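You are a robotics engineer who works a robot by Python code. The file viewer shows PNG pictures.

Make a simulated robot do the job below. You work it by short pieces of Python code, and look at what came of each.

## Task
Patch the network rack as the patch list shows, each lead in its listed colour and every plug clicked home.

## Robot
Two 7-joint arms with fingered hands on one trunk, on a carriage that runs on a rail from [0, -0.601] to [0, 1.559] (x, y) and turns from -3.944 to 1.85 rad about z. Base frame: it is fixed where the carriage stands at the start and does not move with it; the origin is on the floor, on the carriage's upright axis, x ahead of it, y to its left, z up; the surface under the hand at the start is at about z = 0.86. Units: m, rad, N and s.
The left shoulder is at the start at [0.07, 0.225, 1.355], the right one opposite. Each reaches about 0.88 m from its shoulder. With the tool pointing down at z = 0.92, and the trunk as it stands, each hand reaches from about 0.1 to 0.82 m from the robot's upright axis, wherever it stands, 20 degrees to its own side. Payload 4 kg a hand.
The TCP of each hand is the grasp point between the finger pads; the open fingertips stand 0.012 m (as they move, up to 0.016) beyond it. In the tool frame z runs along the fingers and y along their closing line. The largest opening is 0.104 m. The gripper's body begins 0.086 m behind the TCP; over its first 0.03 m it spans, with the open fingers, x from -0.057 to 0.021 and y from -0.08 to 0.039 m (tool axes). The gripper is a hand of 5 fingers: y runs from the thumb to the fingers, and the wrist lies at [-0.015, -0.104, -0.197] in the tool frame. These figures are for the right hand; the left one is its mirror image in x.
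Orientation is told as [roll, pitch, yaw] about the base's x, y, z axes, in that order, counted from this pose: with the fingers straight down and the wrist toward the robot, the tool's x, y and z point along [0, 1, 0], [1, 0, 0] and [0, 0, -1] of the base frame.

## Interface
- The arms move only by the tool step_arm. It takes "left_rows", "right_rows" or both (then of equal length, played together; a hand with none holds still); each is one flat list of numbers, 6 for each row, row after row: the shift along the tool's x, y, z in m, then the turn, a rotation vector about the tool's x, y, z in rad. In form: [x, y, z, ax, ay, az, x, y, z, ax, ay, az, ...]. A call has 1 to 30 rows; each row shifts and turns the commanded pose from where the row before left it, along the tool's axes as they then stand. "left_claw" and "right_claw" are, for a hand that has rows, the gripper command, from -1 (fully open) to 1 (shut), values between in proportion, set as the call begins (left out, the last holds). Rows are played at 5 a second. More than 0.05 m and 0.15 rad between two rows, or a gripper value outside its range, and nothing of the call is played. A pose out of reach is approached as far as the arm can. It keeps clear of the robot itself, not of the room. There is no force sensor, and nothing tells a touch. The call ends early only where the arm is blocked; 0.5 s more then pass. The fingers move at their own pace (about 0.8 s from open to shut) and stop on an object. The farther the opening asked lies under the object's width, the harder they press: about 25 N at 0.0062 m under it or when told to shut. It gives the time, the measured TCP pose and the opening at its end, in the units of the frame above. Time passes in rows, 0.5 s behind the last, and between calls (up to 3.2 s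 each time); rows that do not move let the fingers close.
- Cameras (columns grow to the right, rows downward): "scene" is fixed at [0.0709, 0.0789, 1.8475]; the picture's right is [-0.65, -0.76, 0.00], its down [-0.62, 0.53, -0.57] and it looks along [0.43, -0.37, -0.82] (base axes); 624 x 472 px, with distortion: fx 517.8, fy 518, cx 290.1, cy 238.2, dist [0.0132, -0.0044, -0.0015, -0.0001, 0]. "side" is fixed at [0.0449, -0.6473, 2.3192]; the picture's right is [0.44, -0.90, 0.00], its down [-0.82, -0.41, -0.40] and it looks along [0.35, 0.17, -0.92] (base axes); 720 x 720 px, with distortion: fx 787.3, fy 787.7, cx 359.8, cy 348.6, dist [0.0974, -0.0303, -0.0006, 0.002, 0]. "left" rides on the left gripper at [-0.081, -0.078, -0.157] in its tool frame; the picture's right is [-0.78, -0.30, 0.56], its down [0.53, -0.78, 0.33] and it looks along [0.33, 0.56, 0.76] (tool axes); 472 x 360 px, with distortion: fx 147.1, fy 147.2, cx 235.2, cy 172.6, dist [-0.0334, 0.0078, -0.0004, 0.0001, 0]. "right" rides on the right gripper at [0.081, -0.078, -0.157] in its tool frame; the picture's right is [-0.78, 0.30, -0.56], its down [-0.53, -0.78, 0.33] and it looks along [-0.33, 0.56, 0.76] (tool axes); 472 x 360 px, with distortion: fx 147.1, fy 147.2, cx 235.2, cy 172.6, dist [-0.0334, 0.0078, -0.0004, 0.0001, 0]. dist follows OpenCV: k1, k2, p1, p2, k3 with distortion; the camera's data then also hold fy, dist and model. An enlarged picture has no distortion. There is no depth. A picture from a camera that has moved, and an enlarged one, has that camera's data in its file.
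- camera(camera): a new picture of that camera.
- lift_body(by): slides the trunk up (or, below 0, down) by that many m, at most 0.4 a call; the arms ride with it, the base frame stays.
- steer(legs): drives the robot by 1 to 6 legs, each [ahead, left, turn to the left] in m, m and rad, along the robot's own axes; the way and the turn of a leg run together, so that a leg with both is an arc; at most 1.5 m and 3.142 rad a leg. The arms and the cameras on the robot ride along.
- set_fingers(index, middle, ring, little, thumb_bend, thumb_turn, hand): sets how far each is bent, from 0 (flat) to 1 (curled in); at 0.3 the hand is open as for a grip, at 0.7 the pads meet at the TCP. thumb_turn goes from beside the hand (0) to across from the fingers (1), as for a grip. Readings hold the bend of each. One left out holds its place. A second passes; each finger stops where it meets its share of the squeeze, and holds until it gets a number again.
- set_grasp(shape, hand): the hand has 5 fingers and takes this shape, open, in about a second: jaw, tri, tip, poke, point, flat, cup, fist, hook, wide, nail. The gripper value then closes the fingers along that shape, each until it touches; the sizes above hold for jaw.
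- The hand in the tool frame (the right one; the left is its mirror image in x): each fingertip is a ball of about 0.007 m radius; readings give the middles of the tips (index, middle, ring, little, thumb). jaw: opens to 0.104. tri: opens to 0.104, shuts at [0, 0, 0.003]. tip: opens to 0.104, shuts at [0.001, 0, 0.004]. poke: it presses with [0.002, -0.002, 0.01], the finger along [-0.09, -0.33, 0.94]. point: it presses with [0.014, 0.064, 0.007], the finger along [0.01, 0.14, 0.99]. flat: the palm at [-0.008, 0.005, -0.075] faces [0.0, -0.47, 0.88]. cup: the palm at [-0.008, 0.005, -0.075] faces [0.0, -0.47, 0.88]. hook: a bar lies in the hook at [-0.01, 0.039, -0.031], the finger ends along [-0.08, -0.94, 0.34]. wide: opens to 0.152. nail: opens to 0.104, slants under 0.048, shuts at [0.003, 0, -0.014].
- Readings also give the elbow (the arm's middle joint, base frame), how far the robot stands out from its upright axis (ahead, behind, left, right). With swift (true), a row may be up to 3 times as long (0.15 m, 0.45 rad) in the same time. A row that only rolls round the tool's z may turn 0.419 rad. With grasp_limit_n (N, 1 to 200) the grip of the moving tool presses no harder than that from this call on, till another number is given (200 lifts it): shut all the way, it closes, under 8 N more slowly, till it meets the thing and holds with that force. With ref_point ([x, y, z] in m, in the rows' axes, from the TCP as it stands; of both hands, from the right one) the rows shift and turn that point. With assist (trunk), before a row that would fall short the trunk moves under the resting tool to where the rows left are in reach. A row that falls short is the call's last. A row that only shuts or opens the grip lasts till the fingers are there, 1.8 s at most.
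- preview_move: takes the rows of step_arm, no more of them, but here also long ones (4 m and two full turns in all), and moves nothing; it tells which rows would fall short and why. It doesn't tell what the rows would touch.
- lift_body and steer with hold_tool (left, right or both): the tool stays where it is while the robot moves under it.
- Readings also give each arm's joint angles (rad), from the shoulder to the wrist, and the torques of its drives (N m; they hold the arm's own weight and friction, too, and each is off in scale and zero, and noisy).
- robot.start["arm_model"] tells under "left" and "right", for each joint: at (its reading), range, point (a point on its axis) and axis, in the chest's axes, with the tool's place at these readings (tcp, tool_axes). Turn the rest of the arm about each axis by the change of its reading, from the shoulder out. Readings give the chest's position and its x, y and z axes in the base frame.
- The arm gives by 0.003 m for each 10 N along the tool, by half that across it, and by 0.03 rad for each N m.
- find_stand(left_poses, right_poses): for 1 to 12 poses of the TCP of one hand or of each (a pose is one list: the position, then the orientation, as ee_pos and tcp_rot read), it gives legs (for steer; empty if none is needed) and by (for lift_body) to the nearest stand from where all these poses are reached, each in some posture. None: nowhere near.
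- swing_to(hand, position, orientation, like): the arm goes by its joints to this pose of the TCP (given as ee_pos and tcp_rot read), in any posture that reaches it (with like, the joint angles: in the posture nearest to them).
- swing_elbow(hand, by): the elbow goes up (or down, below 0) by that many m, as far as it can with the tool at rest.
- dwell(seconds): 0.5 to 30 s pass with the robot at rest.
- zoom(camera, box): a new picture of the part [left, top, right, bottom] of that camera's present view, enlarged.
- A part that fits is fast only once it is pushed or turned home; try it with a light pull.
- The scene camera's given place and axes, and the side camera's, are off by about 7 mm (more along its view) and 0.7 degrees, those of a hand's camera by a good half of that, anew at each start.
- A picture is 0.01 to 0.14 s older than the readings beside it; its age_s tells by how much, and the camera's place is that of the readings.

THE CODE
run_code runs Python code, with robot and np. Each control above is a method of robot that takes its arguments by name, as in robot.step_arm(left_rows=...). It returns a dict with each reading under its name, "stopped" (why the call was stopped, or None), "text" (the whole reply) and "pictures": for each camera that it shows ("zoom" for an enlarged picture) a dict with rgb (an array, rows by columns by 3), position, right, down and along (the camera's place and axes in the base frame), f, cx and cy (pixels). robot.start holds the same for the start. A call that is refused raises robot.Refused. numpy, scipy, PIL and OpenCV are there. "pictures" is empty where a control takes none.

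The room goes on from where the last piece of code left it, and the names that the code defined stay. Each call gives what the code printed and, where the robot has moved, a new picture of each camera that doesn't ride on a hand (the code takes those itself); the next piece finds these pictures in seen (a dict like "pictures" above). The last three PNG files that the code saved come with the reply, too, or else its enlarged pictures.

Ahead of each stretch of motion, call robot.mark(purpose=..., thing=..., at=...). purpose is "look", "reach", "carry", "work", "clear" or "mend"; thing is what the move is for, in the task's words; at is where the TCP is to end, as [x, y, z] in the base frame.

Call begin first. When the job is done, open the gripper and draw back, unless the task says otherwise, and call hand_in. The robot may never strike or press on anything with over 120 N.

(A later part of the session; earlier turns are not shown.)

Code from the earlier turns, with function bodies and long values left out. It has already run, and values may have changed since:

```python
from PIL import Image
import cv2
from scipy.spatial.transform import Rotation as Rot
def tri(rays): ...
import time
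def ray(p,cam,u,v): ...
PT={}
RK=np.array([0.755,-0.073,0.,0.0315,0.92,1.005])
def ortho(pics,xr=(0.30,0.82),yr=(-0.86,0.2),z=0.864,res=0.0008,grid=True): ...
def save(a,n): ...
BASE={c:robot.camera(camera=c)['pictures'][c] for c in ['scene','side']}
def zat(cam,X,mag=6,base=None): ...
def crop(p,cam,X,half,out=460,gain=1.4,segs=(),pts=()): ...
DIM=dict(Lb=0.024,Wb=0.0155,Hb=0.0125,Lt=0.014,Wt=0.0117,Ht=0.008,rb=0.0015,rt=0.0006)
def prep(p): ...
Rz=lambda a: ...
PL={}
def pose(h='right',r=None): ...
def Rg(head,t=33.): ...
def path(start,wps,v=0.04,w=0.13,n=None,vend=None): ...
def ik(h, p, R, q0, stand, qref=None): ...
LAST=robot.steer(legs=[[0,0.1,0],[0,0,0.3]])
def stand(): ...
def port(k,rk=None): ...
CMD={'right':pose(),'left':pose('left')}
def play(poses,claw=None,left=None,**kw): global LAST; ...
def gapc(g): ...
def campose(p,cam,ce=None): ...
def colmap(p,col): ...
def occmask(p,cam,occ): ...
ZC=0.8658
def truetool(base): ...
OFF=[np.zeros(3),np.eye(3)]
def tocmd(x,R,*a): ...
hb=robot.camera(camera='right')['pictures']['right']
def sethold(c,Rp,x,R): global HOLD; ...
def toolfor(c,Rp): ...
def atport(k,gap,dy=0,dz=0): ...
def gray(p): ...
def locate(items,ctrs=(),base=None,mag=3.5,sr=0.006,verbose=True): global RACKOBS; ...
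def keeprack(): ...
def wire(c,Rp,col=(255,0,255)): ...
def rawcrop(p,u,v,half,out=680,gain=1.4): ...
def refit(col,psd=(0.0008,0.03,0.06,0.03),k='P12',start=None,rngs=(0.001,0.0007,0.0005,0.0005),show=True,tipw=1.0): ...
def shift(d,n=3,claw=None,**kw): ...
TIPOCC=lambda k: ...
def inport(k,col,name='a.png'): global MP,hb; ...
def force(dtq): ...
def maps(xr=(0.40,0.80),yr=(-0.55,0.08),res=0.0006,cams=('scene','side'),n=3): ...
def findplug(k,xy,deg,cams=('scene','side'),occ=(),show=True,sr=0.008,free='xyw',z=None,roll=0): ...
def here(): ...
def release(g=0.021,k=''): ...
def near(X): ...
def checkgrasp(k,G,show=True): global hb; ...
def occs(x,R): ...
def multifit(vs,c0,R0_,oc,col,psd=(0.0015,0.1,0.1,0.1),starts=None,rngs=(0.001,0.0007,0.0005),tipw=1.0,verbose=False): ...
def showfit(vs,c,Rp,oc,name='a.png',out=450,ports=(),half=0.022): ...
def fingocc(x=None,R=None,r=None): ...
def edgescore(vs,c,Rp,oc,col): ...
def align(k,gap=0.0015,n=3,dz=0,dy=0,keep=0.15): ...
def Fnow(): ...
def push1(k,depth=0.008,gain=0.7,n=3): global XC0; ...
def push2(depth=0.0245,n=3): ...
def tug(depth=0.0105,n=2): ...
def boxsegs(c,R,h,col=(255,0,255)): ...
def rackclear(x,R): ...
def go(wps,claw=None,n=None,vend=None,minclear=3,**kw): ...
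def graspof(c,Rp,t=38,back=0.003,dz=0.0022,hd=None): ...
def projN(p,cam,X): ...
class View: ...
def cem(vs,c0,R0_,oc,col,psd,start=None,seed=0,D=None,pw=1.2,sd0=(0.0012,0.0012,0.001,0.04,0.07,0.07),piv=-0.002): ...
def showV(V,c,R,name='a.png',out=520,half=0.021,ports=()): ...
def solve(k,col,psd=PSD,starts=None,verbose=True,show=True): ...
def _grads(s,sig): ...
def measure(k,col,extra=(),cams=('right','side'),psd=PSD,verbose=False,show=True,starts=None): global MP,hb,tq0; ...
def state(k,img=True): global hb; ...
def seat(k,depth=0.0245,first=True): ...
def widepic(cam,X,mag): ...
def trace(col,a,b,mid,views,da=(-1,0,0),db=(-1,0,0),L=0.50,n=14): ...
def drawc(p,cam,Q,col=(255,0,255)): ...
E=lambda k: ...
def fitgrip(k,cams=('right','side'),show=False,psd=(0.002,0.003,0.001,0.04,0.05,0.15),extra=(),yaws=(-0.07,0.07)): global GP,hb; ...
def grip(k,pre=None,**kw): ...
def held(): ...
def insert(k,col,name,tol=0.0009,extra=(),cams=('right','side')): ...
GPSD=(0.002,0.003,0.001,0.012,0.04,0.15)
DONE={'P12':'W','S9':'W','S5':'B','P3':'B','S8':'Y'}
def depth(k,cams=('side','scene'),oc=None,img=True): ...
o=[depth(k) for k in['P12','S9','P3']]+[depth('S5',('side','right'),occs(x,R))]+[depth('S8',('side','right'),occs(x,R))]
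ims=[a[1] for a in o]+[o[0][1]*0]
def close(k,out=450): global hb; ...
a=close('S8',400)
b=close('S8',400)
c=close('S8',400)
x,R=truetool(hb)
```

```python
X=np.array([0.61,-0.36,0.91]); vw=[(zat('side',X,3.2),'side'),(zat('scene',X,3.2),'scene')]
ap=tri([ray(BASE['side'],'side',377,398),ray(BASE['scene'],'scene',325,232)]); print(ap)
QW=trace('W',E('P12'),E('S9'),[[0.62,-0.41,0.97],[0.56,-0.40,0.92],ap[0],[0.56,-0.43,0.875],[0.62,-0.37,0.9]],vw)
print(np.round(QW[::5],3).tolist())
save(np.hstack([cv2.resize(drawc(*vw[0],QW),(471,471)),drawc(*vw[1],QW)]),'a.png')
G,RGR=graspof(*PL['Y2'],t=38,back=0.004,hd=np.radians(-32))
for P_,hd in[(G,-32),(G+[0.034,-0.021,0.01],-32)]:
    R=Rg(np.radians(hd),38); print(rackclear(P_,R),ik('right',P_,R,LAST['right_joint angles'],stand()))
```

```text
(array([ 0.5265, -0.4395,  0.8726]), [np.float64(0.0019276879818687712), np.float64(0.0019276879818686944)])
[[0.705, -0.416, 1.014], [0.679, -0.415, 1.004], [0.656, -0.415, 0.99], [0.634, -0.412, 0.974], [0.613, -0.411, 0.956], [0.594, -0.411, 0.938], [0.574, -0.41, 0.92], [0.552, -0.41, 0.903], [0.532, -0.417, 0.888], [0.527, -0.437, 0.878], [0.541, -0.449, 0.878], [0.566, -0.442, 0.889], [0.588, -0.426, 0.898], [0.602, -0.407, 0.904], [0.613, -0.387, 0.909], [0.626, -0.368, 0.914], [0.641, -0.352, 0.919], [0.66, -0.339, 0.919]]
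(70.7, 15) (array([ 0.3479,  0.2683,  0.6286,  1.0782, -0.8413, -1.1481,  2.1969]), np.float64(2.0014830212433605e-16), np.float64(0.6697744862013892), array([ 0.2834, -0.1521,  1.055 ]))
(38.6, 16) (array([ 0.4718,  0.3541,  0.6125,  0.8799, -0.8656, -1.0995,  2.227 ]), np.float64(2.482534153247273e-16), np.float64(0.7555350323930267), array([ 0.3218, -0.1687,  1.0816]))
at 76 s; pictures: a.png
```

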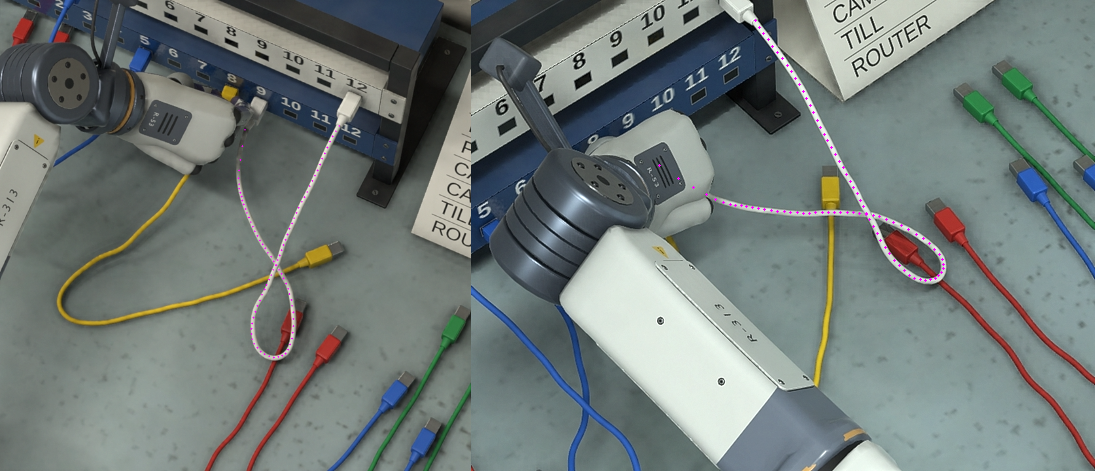

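```python
OFF[0]=np.array([0.0012,0.002,0.0]); OFF[1]=Rot.from_rotvec([0.002,-0.002,0.004]).as_matrix()
G,RGR=graspof(*PL['Y2'],t=38,back=0.0035,hd=np.radians(-36)); ax=PL['Y2'][1][:,0]
def release(g=0.021,k='',d=(0,0,0)):
    x,R=here(); robot.mark(purpose='clear',thing='plug '+k,at=(x+[-0.015,0,0.03]).tolist())
    play([(CMD['right'][0]+np.array(d),CMD['right'][1])],claw=gapc(g))
release(0.016,'in switch port 8',(0.001,0.001,0)); x,R=here()
play(path(CMD['right'],[tocmd(x+[-0.014,0.001,0.016],R,0.02)],vend=0.01))
robot.mark(purpose='reach',thing='yellow lead, second plug',at=G.tolist())
go([(np.array([0.66,-0.295,0.975]),Rg(-0.15),0.035),(G-ax*0.115+[0,0,0.065],RGR),(G-ax*0.10+[0,0,0.014],RGR,0.03),(G-ax*0.06+[0,0,0.008],RGR,0.025),(G-ax*0.012+[0,0,0.005],RGR,0.02),(G,RGR,0.008)],claw=gapc(0.024))
def wide(name='b.png',mag=2.6):
    p=zat('right',pose()[0]+[0,0,0.02],mag,hb); Image.fromarray(np.clip(p['rgb']*1.3,0,255).astype(np.uint8)).save(name)
checkgrasp('Y2',G); wide()
```

```text
t 76.4 n 1 pos [ 0.7189 -0.2936  0.936 ] err mm/mrad [ 0.8  0.7  0.5  3.7 -4.   3.7] gap 0.0164 tips [0.0012, 0.0133, 0.0042] [-0.004, -0.0138, 0.0016] elb [0.2711, -0.2031, 1.0634]
t 77.9 n 2 pos [ 0.7053 -0.2906  0.9525] err mm/mrad [ 1.2  2.7  1.   2.9 -1.9  1.8] gap 0.0144 tips [0.0004, 0.0152, 0.0036] [0.0004, -0.0163, 0.0033] elb [0.2588, -0.206, 1.0616]
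t 81.3 n 15 pos [ 0.6385 -0.4294  0.8719] err mm/mrad [ 2.1  1.4  1.1  0.7 -2.   6.1] gap 0.0222 tips [0.0007, 0.019, 0.0043] [0.0004, -0.0199, 0.0037] elb [0.2825, -0.2061, 1.0716]
locate n 5 / 5 pe [ 0.4 -0.6 -0.9  0.1 -0.1 -0.2] med px 0.24
true-cmd mm [2.3 0.9 0.9] mrad [ 1.  -2.6  8.1]
true-target mm [ 1.1 -1.1  0.9]
at 81 s; pictures: scene, side, a.png, b.png
```

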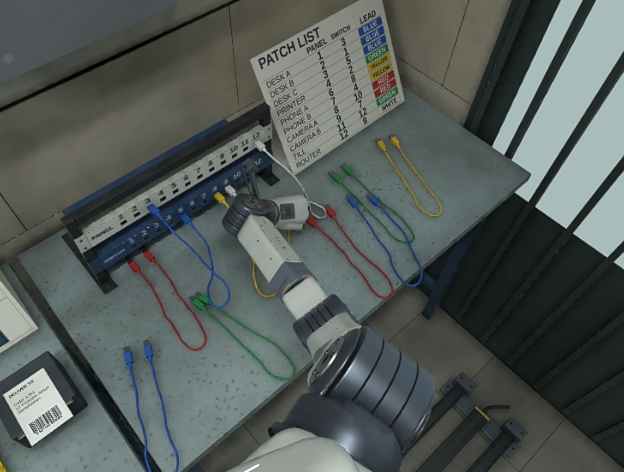

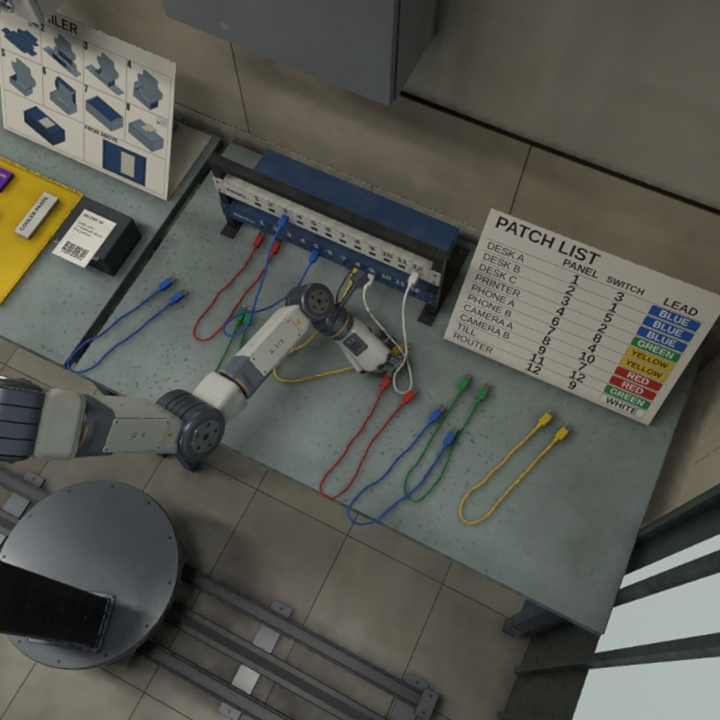

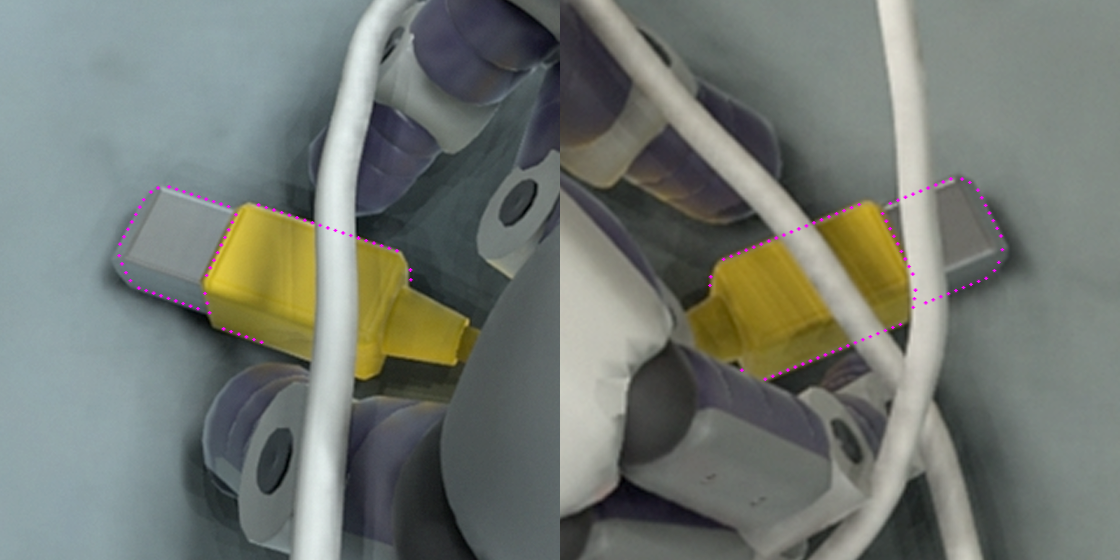

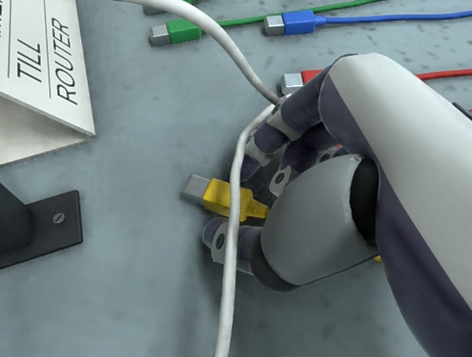

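```python
x,R=grip('Y2',show=False,psd=GPSD); assert held()
OFF[0]=np.array([0.0012,0.002,0.0]); OFF[1]=Rot.from_rotvec([0.001,-0.002,0.005]).as_matrix(); x,R=here(); tg=atport('P6',0.007)
robot.mark(purpose='carry',thing='yellow lead to panel port 6',at=tg[0].tolist())
go([(x-ax*0.015+[0,0,0.007],R,0.02),(x-ax*0.075+[0,0.01,0.014],R,0.035),(np.array([0.585,-0.315,0.955]),Rg(-0.35)),(np.array([0.64,-0.255,1.015]),Rg(-0.08)),(atport('P6',0.03)[0]+[0,-0.005,0],tg[1],0.03),tg+(0.012,)])
measure('P6','Y')
```

```text
t 82.1 n 1 pos [ 0.6369 -0.4297  0.8723] err mm/mrad [ 0.5  1.1  1.5 -1.2 -3.1  7.1] gap 0.0036 tips [0.0009, 0.0114, 0.0053] [0.0001, -0.0152, 0.0041] elb [0.2825, -0.2061, 1.0716]
locate n 5 / 5 pe [ 0.4 -0.5 -0.8  0.2 -0.2 -0.3] med px 0.23
grip score 2.28 plug [ 0.6439 -0.4321  0.8657] rpy [  0.9   0.1 -39. ] in tool [ 0.0004 -0.002   0.0083] yaw vs hand -3.2
t 85.2 n 13 pos [ 0.7003 -0.2337  1.0198] err mm/mrad [ 0.4  0.7 -0.2  2.1 -2.5  4.2] gap 0.0017 tips [0.0066, 0.0099, 0.0061] [0.0005, -0.0129, 0.0032] elb [0.2659, -0.2025, 1.0616]
locate n 71 / 71 pe [ 0.  -1.1 -0.3 -1.4  0.1 -1.4] med px 0.25
true-cmd mm [0.6 1.2 0. ] mrad [ 2.6 -2.1  4.8]
  score 2.950 nose [-5.4   2.86  3.17] rpy [-2.9 -3.4  6.2] slip [2.4 0.8 1.5] [-2.8 -3.6  6.1]
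  score 2.949 nose [-5.41  2.86  3.17] rpy [-2.9 -3.4  6.2] slip [2.4 0.8 1.5] [-2.8 -3.5  6.1]
  score 2.949 nose [-5.41  2.86  3.18] rpy [-2.9 -3.4  6.1] slip [2.4 0.8 1.5] [-2.8 -3.6  6.1]
  score 2.948 nose [-5.4   2.86  3.18] rpy [-2.9 -3.4  6.2] slip [2.4 0.8 1.5] [-2.8 -3.6  6.1]
at 86 s; pictures: scene, side, a.png
```

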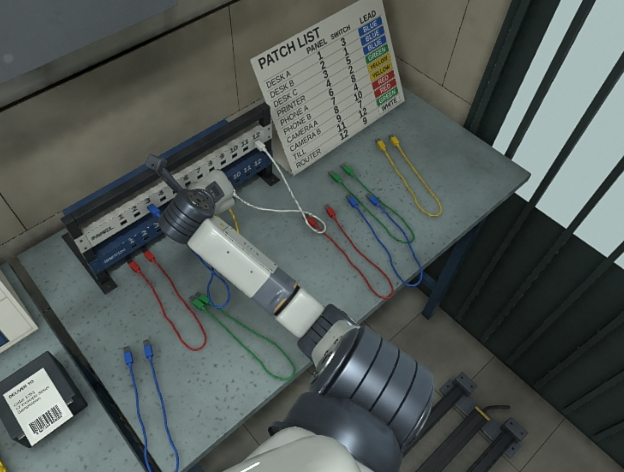

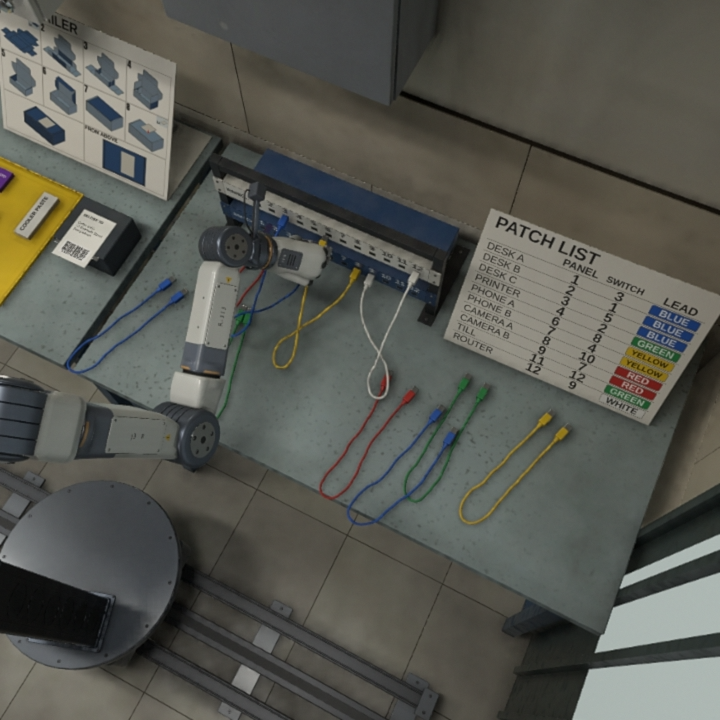

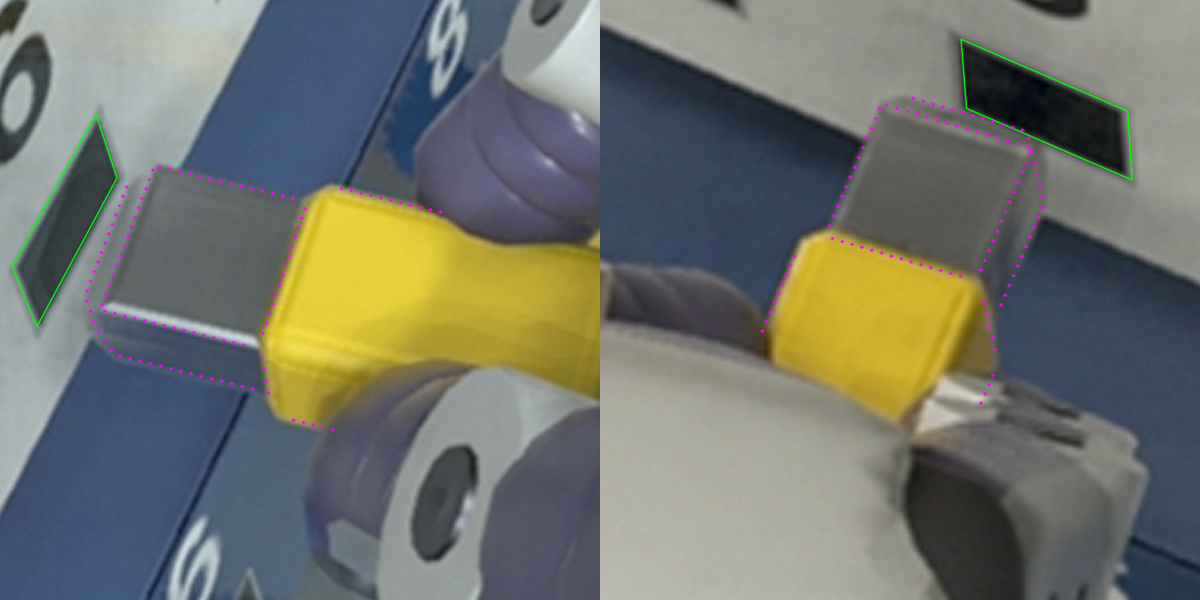

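```python
def seat(k,depth=0.0245,first=True):
    sethold(MP['c'],MP['Rp'],MP['x'],MP['R'])
    if first: push1(k)
    d,ims=state(k); F=Fnow(); print('entered',np.round(d,1))
    if d[0]<5.0 or F[0]>7.5: save(np.hstack(ims),'s.png'); raise RuntimeError('not entered')
    push2(depth); d,im1=state(k); print('pressed',np.round(d,1))
    tug(0.0098); d,im2=state(k); print('pulled',np.round(d,1))
    save(np.hstack(im1+im2),'s.png')
def insert(k,col,name,tol=0.0009,extra=(),cams=('right','side')):
    tg=align(k)
    robot.mark(purpose='work',thing='plug %s lead into %s port %s'%(name,'panel' if k[0]=='P' else 'switch',k[1:]),at=(tg[0]+[0.015,0,0]).tolist())
    go([tg+(0.005,)],n=3,minclear=0)
    e=measure(k,col,extra=extra,cams=cams,starts=[(0,0,0,0,0,0),(0,0,0,0,-0.05,0.03)],show=False)
    if np.abs(e[1:]).max()>tol*1.6 or MP['sc']<1.5 or e[0]>0.001: showV(MP['V'],MP['c'],MP['Rp'],ports=[k]); raise RuntimeError('off')
    seat(k); DONE[k]=col
insert('P6','Y','yellow')
```

```text
t 87.5 n 3 pos [ 0.7045 -0.2321  1.0191] err mm/mrad [ 0.9  2.4  0.7 -0.5  1.1  2.7] gap 0.0028 tips [0.0037, 0.0098, 0.005] [0.0007, -0.0125, 0.0029] elb [0.2892, -0.1903, 1.0692]
locate n 67 / 67 pe [ 0.2 -0.2 -0.2 -0.7 -0.9 -0.7] med px 0.35
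true-cmd mm [1.3 1.3 0.3] mrad [0.6 2.2 3.2]
  score 2.766 nose [-2.58 -1.6  -1.88] rpy [ 1.2  0.8 -1.8] slip [-1.8 -0.4 -1.5] [ 1.7  1.  -2.6]
  score 2.765 nose [-2.57 -1.6  -1.88] rpy [ 1.2  0.8 -1.8] slip [-1.8 -0.4 -1.5] [ 1.7  1.  -2.7]
Traceback (most recent call last):
  File "code65", line 17, in <module>
    insert('P6','Y','yellow')
    ~~~~~~^^^^^^^^^^^^^^^^^^^
  File "code65", line 15, in insert
    if np.abs(e[1:]).max()>tol*1.6 or MP['sc']<1.5 or e[0]>0.001: showV(MP['V'],MP['c'],MP['Rp'],ports=[k]); raise RuntimeError('off')
                                                                                                             ^^^^^^^^^^^^^^^^^^^^^^^^^
RuntimeError: off
at 89 s; pictures: scene, side, a.png
```

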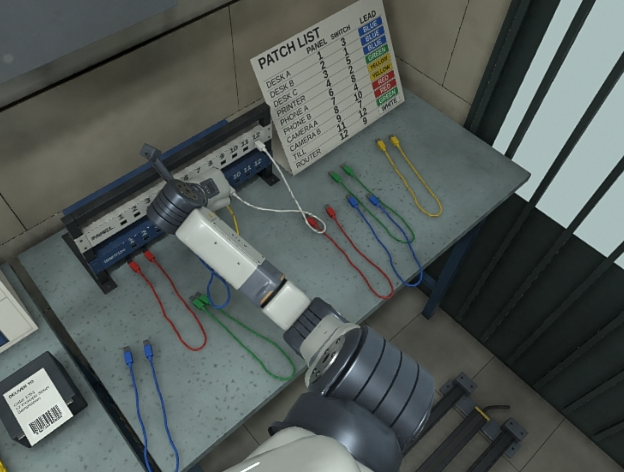

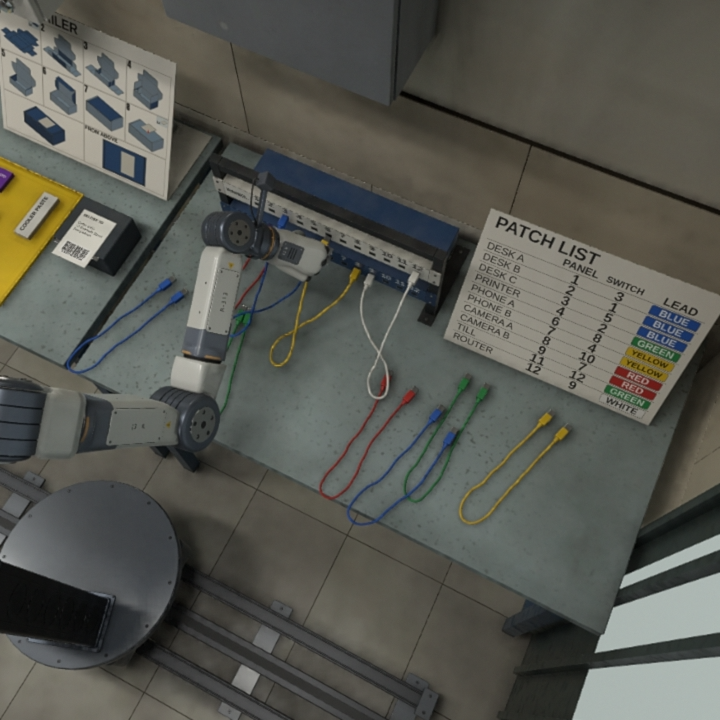

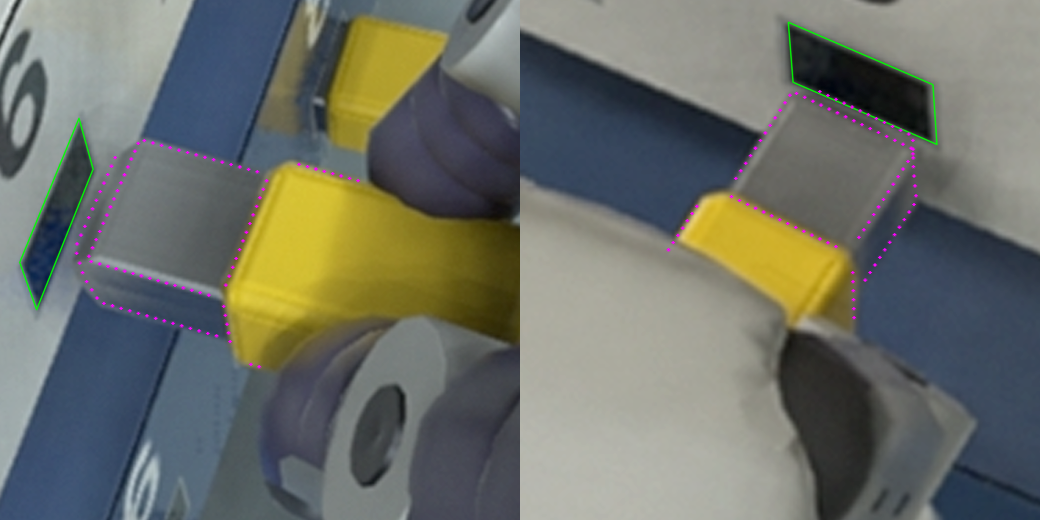

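```python
e=measure('P6','Y',starts=[(-0.002,0,-0.0015,0,0,-0.04),(0,0,0,0,0,0)],show=False)
time.sleep(1)
e=measure('P6','Y',starts=[(-0.002,0,-0.0015,0,0,-0.04),(0,0,0,0,0,0)],show=False)
print(hb.get('age_s'),robot.camera(camera='side')['text'])
```

```text
locate n 65 / 65 pe [ 0.3 -0.2 -0.2 -0.8 -1.  -0.7] med px 0.36
true-cmd mm [1.4 1.  0.4] mrad [0.2 1.6 3.7]
  score 2.716 nose [-2.74 -0.9  -1.46] rpy [-0.2 -1.4  0. ] slip [-2.  -0.2 -2.2] [ 0.3 -1.1 -0.8]
  score 2.716 nose [-2.74 -0.9  -1.46] rpy [-0.2 -1.4  0. ] slip [-2.  -0.2 -2.2] [ 0.3 -1.1 -0.8]
locate n 65 / 65 pe [ 0.3 -0.2 -0.2 -0.8 -1.  -0.7] med px 0.36
true-cmd mm [1.4 1.  0.4] mrad [0.2 1.6 3.7]
  score 2.742 nose [-2.74 -0.89 -1.46] rpy [-0.2 -1.4  0. ] slip [-2.  -0.2 -2.2] [ 0.3 -1.1 -0.8]
  score 2.742 nose [-2.74 -0.89 -1.46] rpy [-0.2 -1.4  0. ] slip [-2.  -0.2 -2.2] [ 0.4 -1.1 -0.8]
0.034 taken
at 91 s; pictures: 777_zoom.png, 778_zoom.png, 779_zoom.png
```

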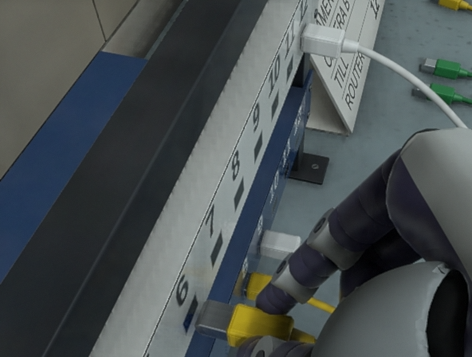

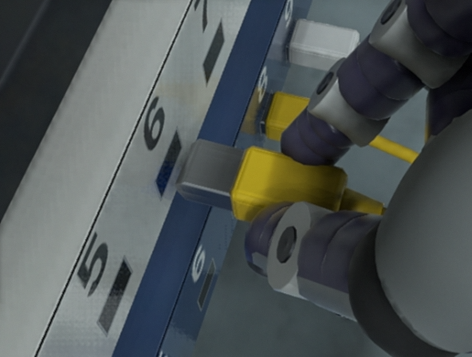

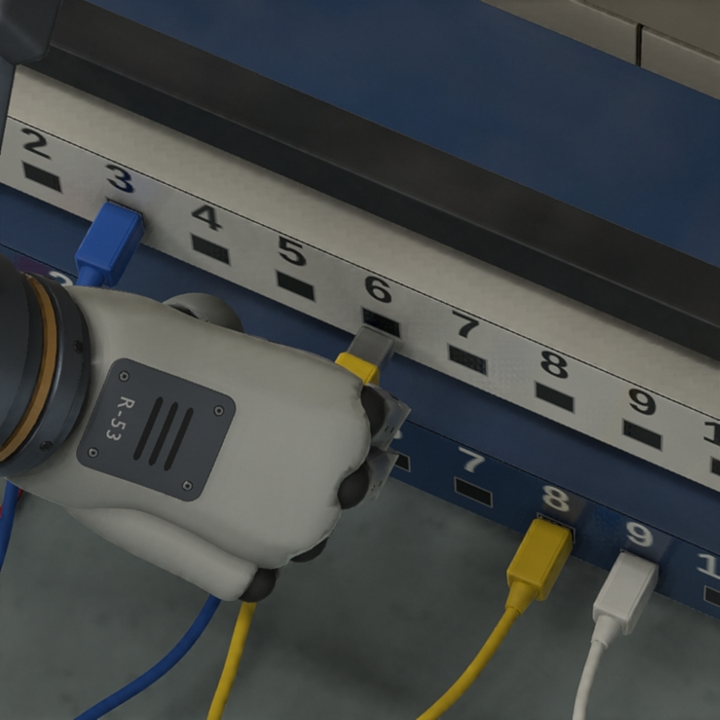

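```python
insert('P6','Y','yellow')
ims=[]
for k in['P12','S9','S8','P3']:
    X=port(k)-[0.008,0,0]; p=zat('side',X); ims.append(crop(p,'side',X,55,330))
save(np.hstack(ims),'b.png')
```

```text
t 91.7 n 3 pos [ 0.7069 -0.2314  1.0202] err mm/mrad [ 1.9  2.2 -0.3 -0.8 -5.6  4.2] gap 0.0016 tips [0.001, 0.0102, 0.0055] [-0.0014, -0.012, 0.0028] elb [0.2936, -0.1934, 1.0702]
locate n 65 / 65 pe [ 0.4  0.1 -0.2 -1.  -0.8 -1.8] med px 0.39
true-cmd mm [1.2 1.3 0.1] mrad [-2.7 -4.8  4.4]
  score 2.574 nose [-3.4   2.98 -1.69] rpy [-3.   3.4  4.9] slip [-1.6  0.4  0.3] [-3.   3.9  5. ]
  score 2.572 nose [-3.4   2.98 -1.74] rpy [-2.9  3.6  4.8] slip [-1.6  0.4  0.4] [-2.8  4.1  4.9]
Traceback (most recent call last):
  File "code67", line 2, in <module>
    insert('P6','Y','yellow')
    ~~~~~~^^^^^^^^^^^^^^^^^^^
  File "code65", line 15, in insert
    if np.abs(e[1:]).max()>tol*1.6 or MP['sc']<1.5 or e[0]>0.001: showV(MP['V'],MP['c'],MP['Rp'],ports=[k]); raise RuntimeError('off')
                                                                                                             ^^^^^^^^^^^^^^^^^^^^^^^^^
RuntimeError: off
at 93 s; pictures: scene, side, a.png
```

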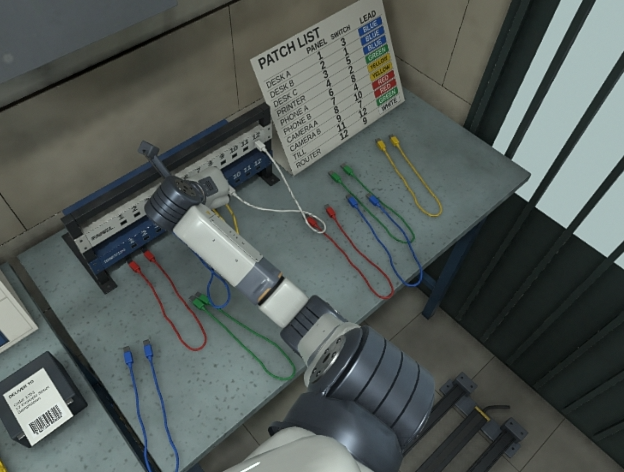

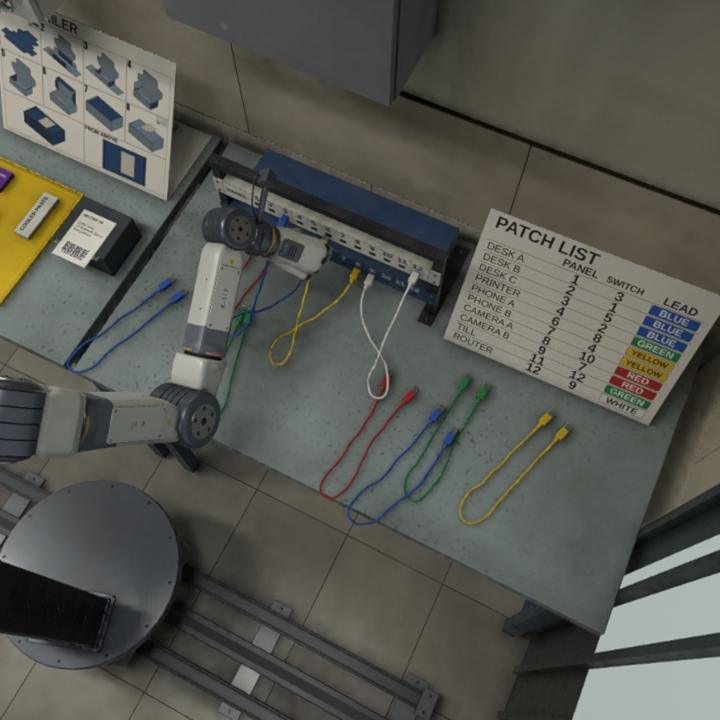

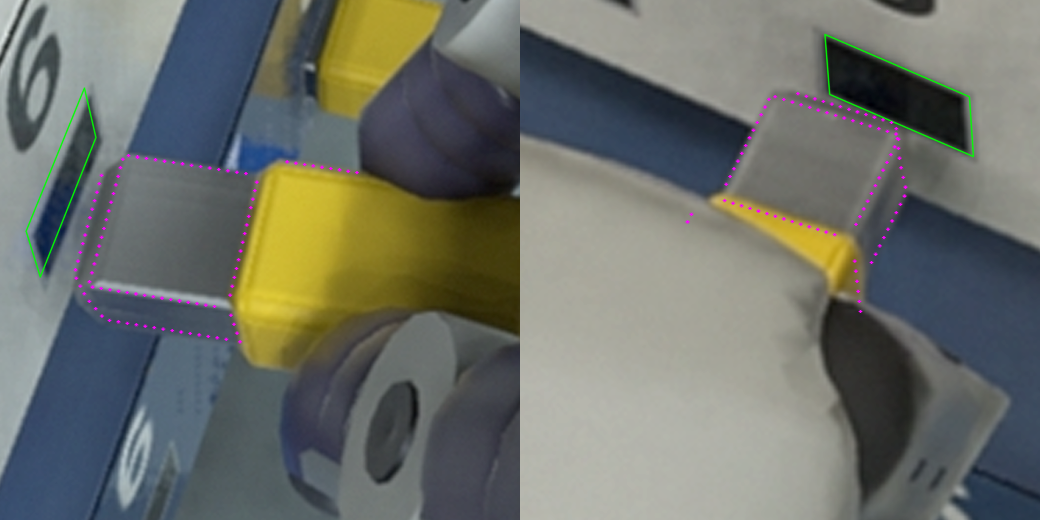

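```python
robot.mark(purpose='mend',thing='steady the yellow plug in the pinch',at=here()[0].tolist())
sethold(MP['c'],MP['Rp'],MP['x'],MP['R'])
play([CMD['right']],claw=1.0,grasp_limit_n=16); print(LAST['right_bend'])
ST=[(0,0,0,0,0,0),(0.001,0,0,0,-0.05,-0.07)]
e=measure('P6','Y',starts=ST,show=False)
LAST=robot.dwell(seconds=0.5); print(LAST['clock'],LAST['right_finger_gap'],LAST['right_fingertips'][0],LAST['right_fingertips'][4])
e=measure('P6','Y',starts=ST,show=False); showV(MP['V'],MP['c'],MP['Rp'],ports=['P6'],out=400)
```

```text
t 93.2 n 1 pos [ 0.7068 -0.2313  1.0202] err mm/mrad [ 1.8  2.3 -0.3  3.5  2.2  4.4] gap 0.0024 tips [0.001, 0.0102, 0.0055] [-0.0016, -0.013, 0.0028] elb [0.2939, -0.1918, 1.0734]
[0.65, 1.0, 1.0, 1.0, 0.68, 1.0]
locate n 63 / 63 pe [-0.1  0.2  0.6  0.2 -0.5 -0.8] med px 0.42
true-cmd mm [ 1.   1.4 -0.2] mrad [4.3 2.4 4.4]
  score 2.779 nose [-2.09  2.45 -1.12] rpy [-2.7  2.3  4.5] slip [ 1.4 -0.7  0.4] [-0.1 -1.5 -0.5]
  score 2.779 nose [-2.09  2.45 -1.12] rpy [-2.7  2.3  4.5] slip [ 1.4 -0.7  0.4] [-0.1 -1.5 -0.5]
94.8 0.0012 [0.002, 0.0095, 0.0047] [-0.0015, -0.013, 0.0037]
locate n 63 / 63 pe [-0.1  0.2  0.6  0.4 -0.5 -0.7] med px 0.43
true-cmd mm [ 1.   1.4 -0.2] mrad [4.1 2.2 4.3]
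  score 2.814 nose [-2.09  2.41 -0.94] rpy [-3.1  2.1  4.4] slip [ 1.4 -0.6  0.5] [-0.4 -1.6 -0.6]
  score 2.813 nose [-2.09  2.4  -0.95] rpy [-3.1  2.1  4.4] slip [ 1.4 -0.6  0.5] [-0.4 -1.6 -0.6]
at 95 s; pictures: scene, side, a.png
```

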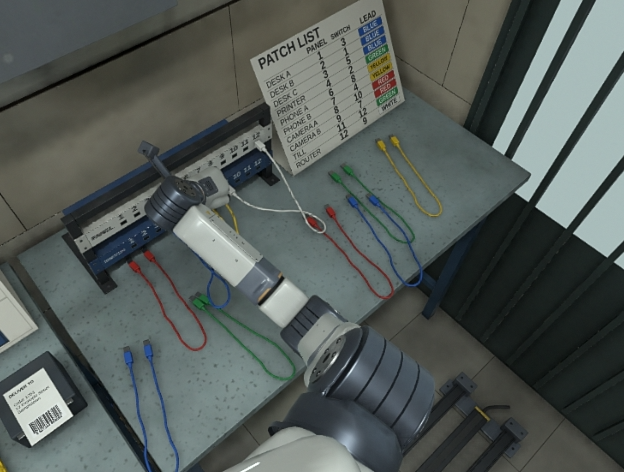

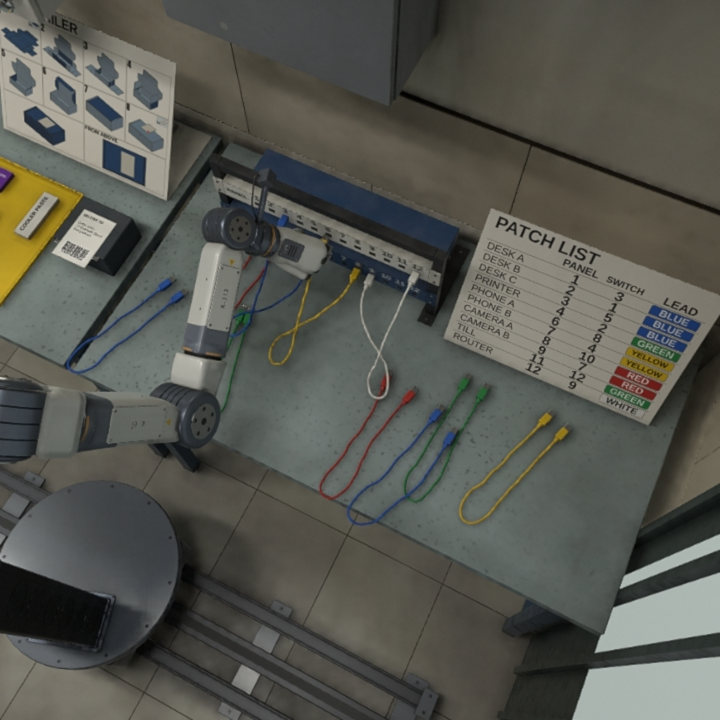

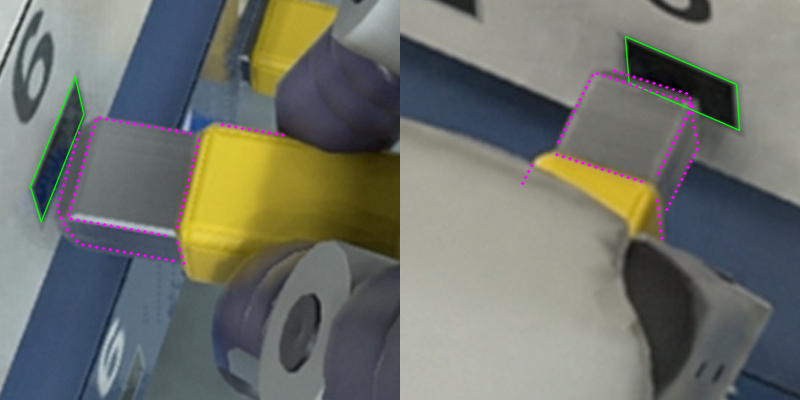

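```python
def insert(k,col,name,tol=0.0009,extra=(),cams=('right','side'),keep=0.15,**kw):
    tg=align(k,keep=keep)
    robot.mark(purpose='work',thing='plug %s lead into %s port %s'%(name,'panel' if k[0]=='P' else 'switch',k[1:]),at=(tg[0]+[0.015,0,0]).tolist())
    go([tg+(0.005,)],n=3,minclear=0)
    e=measure(k,col,extra=extra,cams=cams,starts=[(0,0,0,0,0,0),(0,0,0,0,-0.05,0.03)],show=False)
    if np.abs(e[1:]).max()>tol*1.6 or MP['sc']<1.5 or e[0]>0.001: showV(MP['V'],MP['c'],MP['Rp'],ports=[k],out=420); raise RuntimeError('off')
    seat(k,**kw); DONE[k]=col
insert('P6','Y','yellow',keep=0.3)
ims=[]
for k in['P12','S9','S8','P3']:
    X=port(k)-[0.008,0,0]; p=zat('side',X); ims.append(crop(p,'side',X,55,330))
save(np.hstack(ims),'b.png')
```

```text
t 95.9 n 3 pos [ 0.708  -0.2323  1.0218] err mm/mrad [ 2.8  2.3  1.2 -2.2 -4.3  7.6] gap 0.0012 tips [0.002, 0.0095, 0.0047] [-0.0015, -0.013, 0.0037] elb [0.2924, -0.1858, 1.0693]
locate n 59 / 59 pe [-1.   0.5 -0.5 -0.9 -0.5 -0.8] med px 0.3
true-cmd mm [0.6 1.4 0.5] mrad [-1.5 -2.3  8.2]
  score 2.852 nose [-2.31 -0.81  0.17] rpy [ 0.8 -0.2 -0.2] slip [-0.4  0.  -0.9] [ 2.1 -0.6 -1.8]
  score 2.851 nose [-2.31 -0.81  0.17] rpy [ 0.7 -0.3 -0.3] slip [-0.4  0.  -0.9] [ 2.  -0.6 -1.8]
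t 97.6 n 3 pos [ 0.7143 -0.2321  1.0216] err mm/mrad [-1.2  2.   1.2 -3.  -2.2  6.7] gap 0.0012 tips [0.0009, 0.0102, 0.0047] [-0.0019, -0.0129, 0.0029] elb [0.3013, -0.1825, 1.074]
F [ 5.7 -0.8 -1.8]
entered [ 6.5 -0.1  0.4]
t 99.4 n 3 pos [ 0.7255 -0.2335  1.0227] err mm/mrad [-6.5  0.6  2.6  1.6  4.4 -0.8] gap 0.0013 tips [0.0017, 0.0116, 0.0052] [-0.0051, -0.0112, 0.0029] elb [0.3124, -0.1745, 1.0751]
F [19.2 -1.3 -2.4]
pressed [17.6 -0.9  1.2]
t 100.5 n 2 pos [ 0.7206 -0.2313  1.0206] err mm/mrad [ 3.3  2.8  0.2  0.6 -6.5  5.5] gap 0.0012 tips [0.0005, 0.0099, 0.0054] [-0.001, -0.0122, 0.0042] elb [0.3028, -0.1796, 1.073]
F [-8.6  0.3  1.8]
pulled [12.9  0.9 -0.3]
at 102 s; pictures: scene, side, s.png, b.png
```

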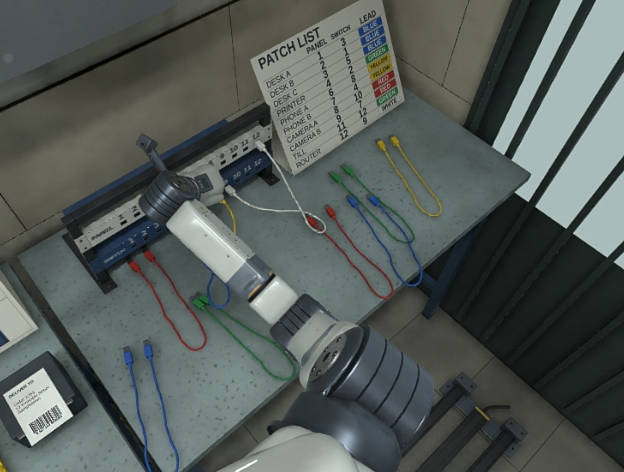

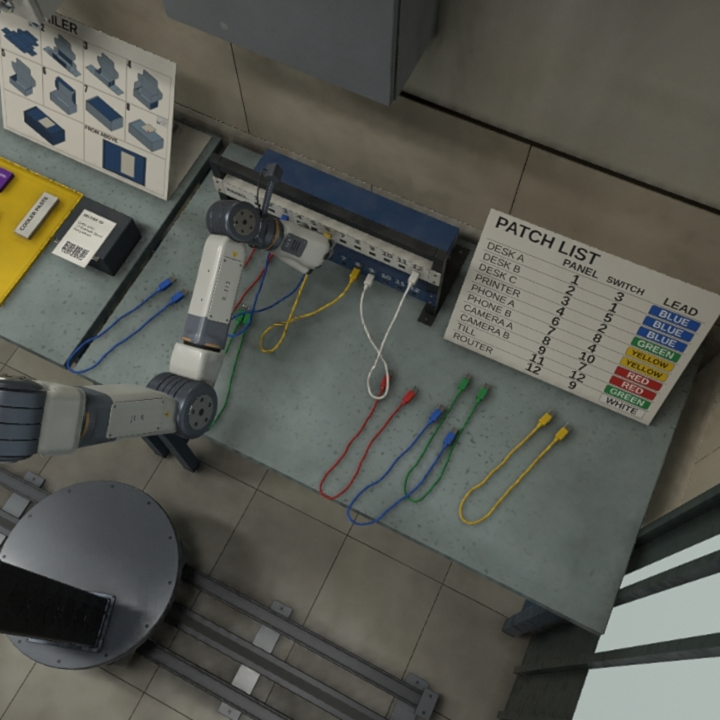

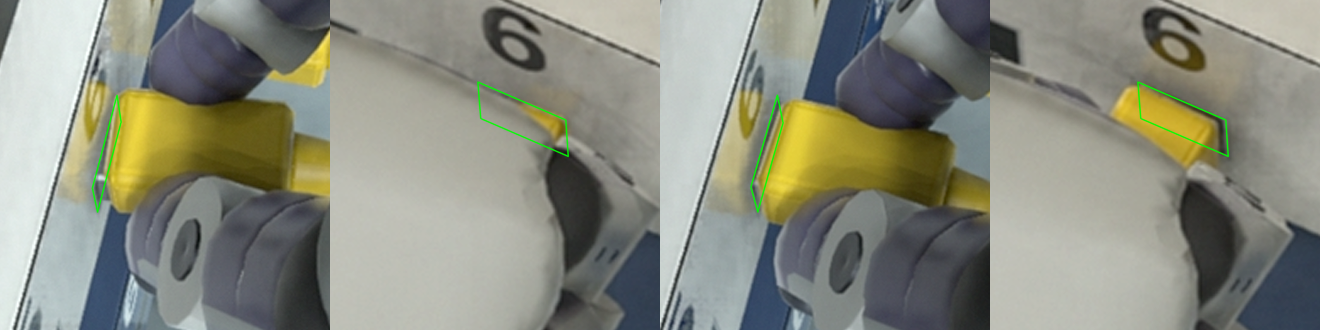

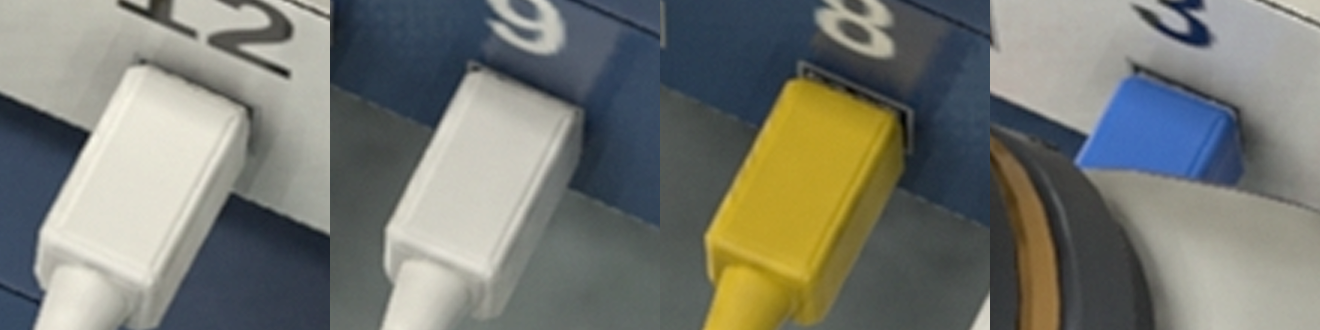

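```python
def topview(p,cam,k,xr=(0.695,0.745),hy=0.034,dz=0.006,res=0.0001):
    X=port(k); im=ortho([(p,cam)],xr,(X[1]-hy,X[1]+hy),X[2]+dz,res,grid=False)
    for x in np.arange(0.70,0.745,0.005): r=int((xr[1]-x)/res); cv2.line(im,(0,r),(10,r),(255,255,0),1)
    r=int((xr[1]-X[0])/res); im[r,::6]=(255,0,255)
    return im
X=(port('S8')+port('S9'))/2-[0.015,0,0]; p=zat('right',X,6,hb); p['_pe']=hb['_pe']
_p=port
def tv(p,cam):
    im=ortho([(p,cam)],(0.695,0.745),(X[1]-0.03,X[1]+0.03),X[2]+0.006,0.0001,grid=False); im[int((0.745-RK[0])/0.0001),::6]=(255,0,255); im[int((0.745-RK[0]+0.025)/0.0001),::6]=(255,0,255); return im
save(np.hstack([tv(p,'right'),tv(zat('side',X),'side')]),'a.png')
```

```text
at 102 s; pictures: a.png
```

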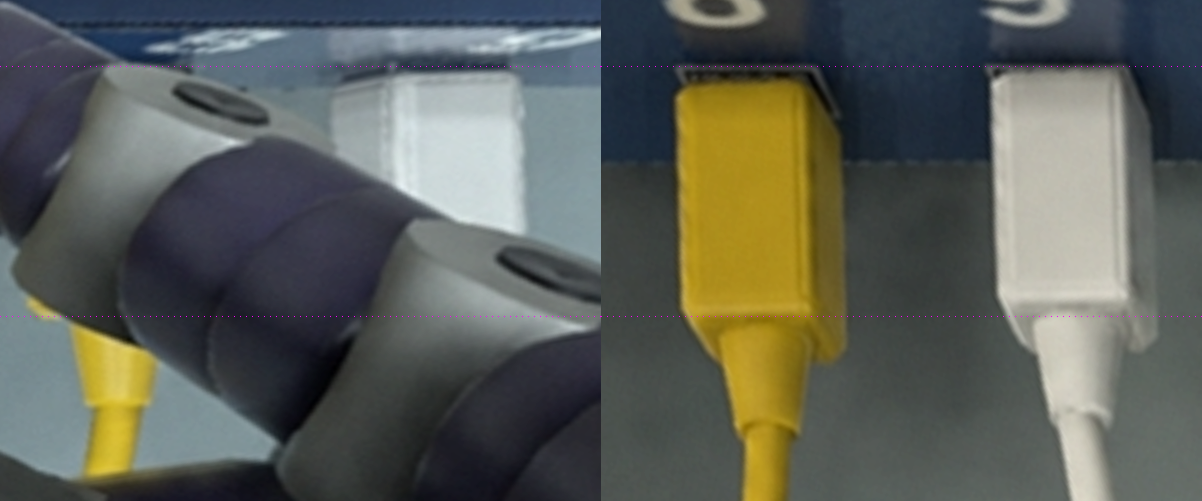

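```python
def gapview(k,cam='right',hy=0.016,xr=(0.70,0.745),res=0.0001):
    X=port(k); p=zat(cam,X-[0.012,0,0],6,hb if cam=='right' else None)
    if cam=='right': p['_pe']=hb['_pe']
    im=ortho([(p,cam)],xr,(X[1]-hy,X[1]+hy),X[2]+0.0055,res,grid=False)
    for d in(0,0.025): im[int(round((xr[1]-X[0]+d)/res)),::5]=(255,0,255)
    return im
ims=[gapview(k) for k in['P3','P6','S5','P12']]; h=min(i.shape[0] for i in ims)
save(np.hstack([i[:h] for i in ims]),'a.png'); print(campose(hb,'right')[1])
```

```text
[ 0.7022 -0.1607  1.1982]
at 102 s; pictures: a.png
```

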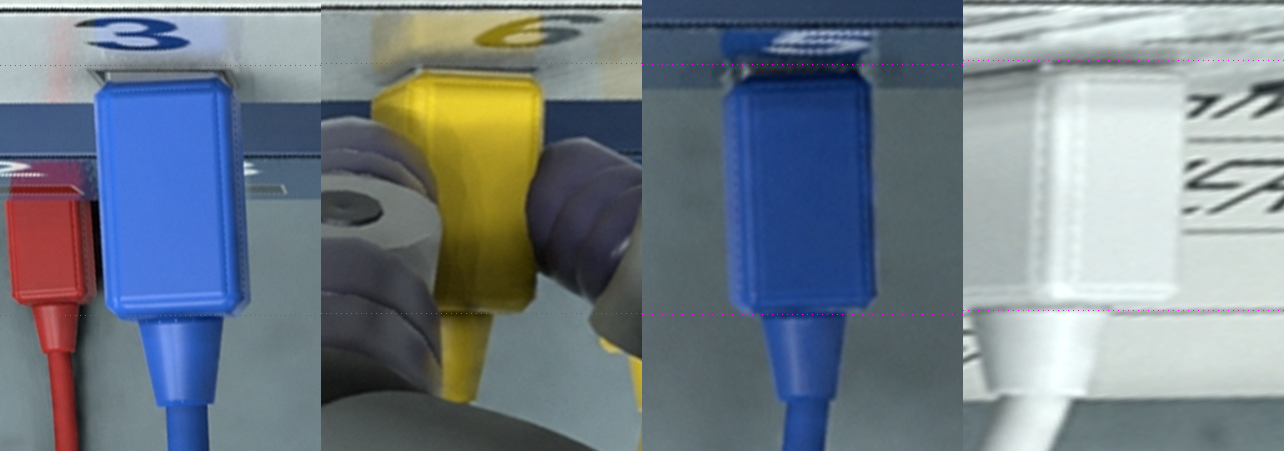

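```python
_occmask=occmask
MASKCOLS=''
def occmask(p,cam,occ):
    m=_occmask(p,cam,occ)
    if MASKCOLS:
        lab=prep(p); C=np.hypot(lab[...,1],lab[...,2]); bad=np.zeros(m.shape,np.uint8)
        for c in MASKCOLS: bad|=((colmap(p,c)>0.5)&(C>(36 if c=='B' else 20))).astype(np.uint8)
        m=m*(1-cv2.dilate(bad,np.ones((7,7),np.uint8)))
    return m
findplug('R2',(0.738,-0.096),4,('right',),show=False); print(PT['R2'])
PL['R2']=(np.array([0.7378,-0.0958,ZC]),Rz(0.066))
OFF[0]=np.array([0.0003,0.0025,0.0003]); OFF[1]=Rot.from_rotvec([0.001,-0.003,0.004]).as_matrix()
G,RGR=graspof(*PL['R2'],t=39,back=0.0035)
release(0.023,'in panel port 6'); x,R=here()
robot.mark(purpose='reach',thing='red lead, first plug',at=G.tolist())
go([(x+[-0.018,0,0.026],R,0.02),(np.array([0.665,-0.15,1.045]),RGR),(np.array([0.655,-0.07,1.0]),RGR,0.035),(G-RGR[:,2]*0.06+[0,0.018,-0.008],RGR,0.03),(G-RGR[:,2]*0.022+[0,0.001,0],RGR,0.02),(G,RGR,0.01)])
checkgrasp('R2',G)
```

```text
R2 score 0.80 [ 0.7346 -0.096   0.8658] rpy [0.  0.  3.4] [57] 0.102
[ 0.7375 -0.0962  0.8662]
t 102.9 n 1 pos [ 0.7193 -0.2326  1.0199] err mm/mrad [ 2.   1.5 -0.5  3.9 -2.8  5.7] gap 0.0229 tips [-0.0001, 0.0194, 0.0046] [-0.0004, -0.0199, 0.0034] elb [0.3023, -0.178, 1.0726]
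t 106.6 n 16 pos [ 0.7305 -0.0972  0.8725] err mm/mrad [-0.6  2.   2.   1.  -3.3  1.8] gap 0.0227 tips [-0.0001, 0.0194, 0.0046] [-0.0001, -0.0192, 0.003] elb [0.2937, -0.1129, 1.0575]
locate n 36 / 37 pe [-0.9 -0.1  1.6  0.6  1.4  0. ] med px 0.35
true-cmd mm [0.3 2.1 1. ] mrad [-0.  -0.7  0.2]
true-target mm [-0.  -0.4  0.7]
at 107 s; pictures: scene, side, a.png
```

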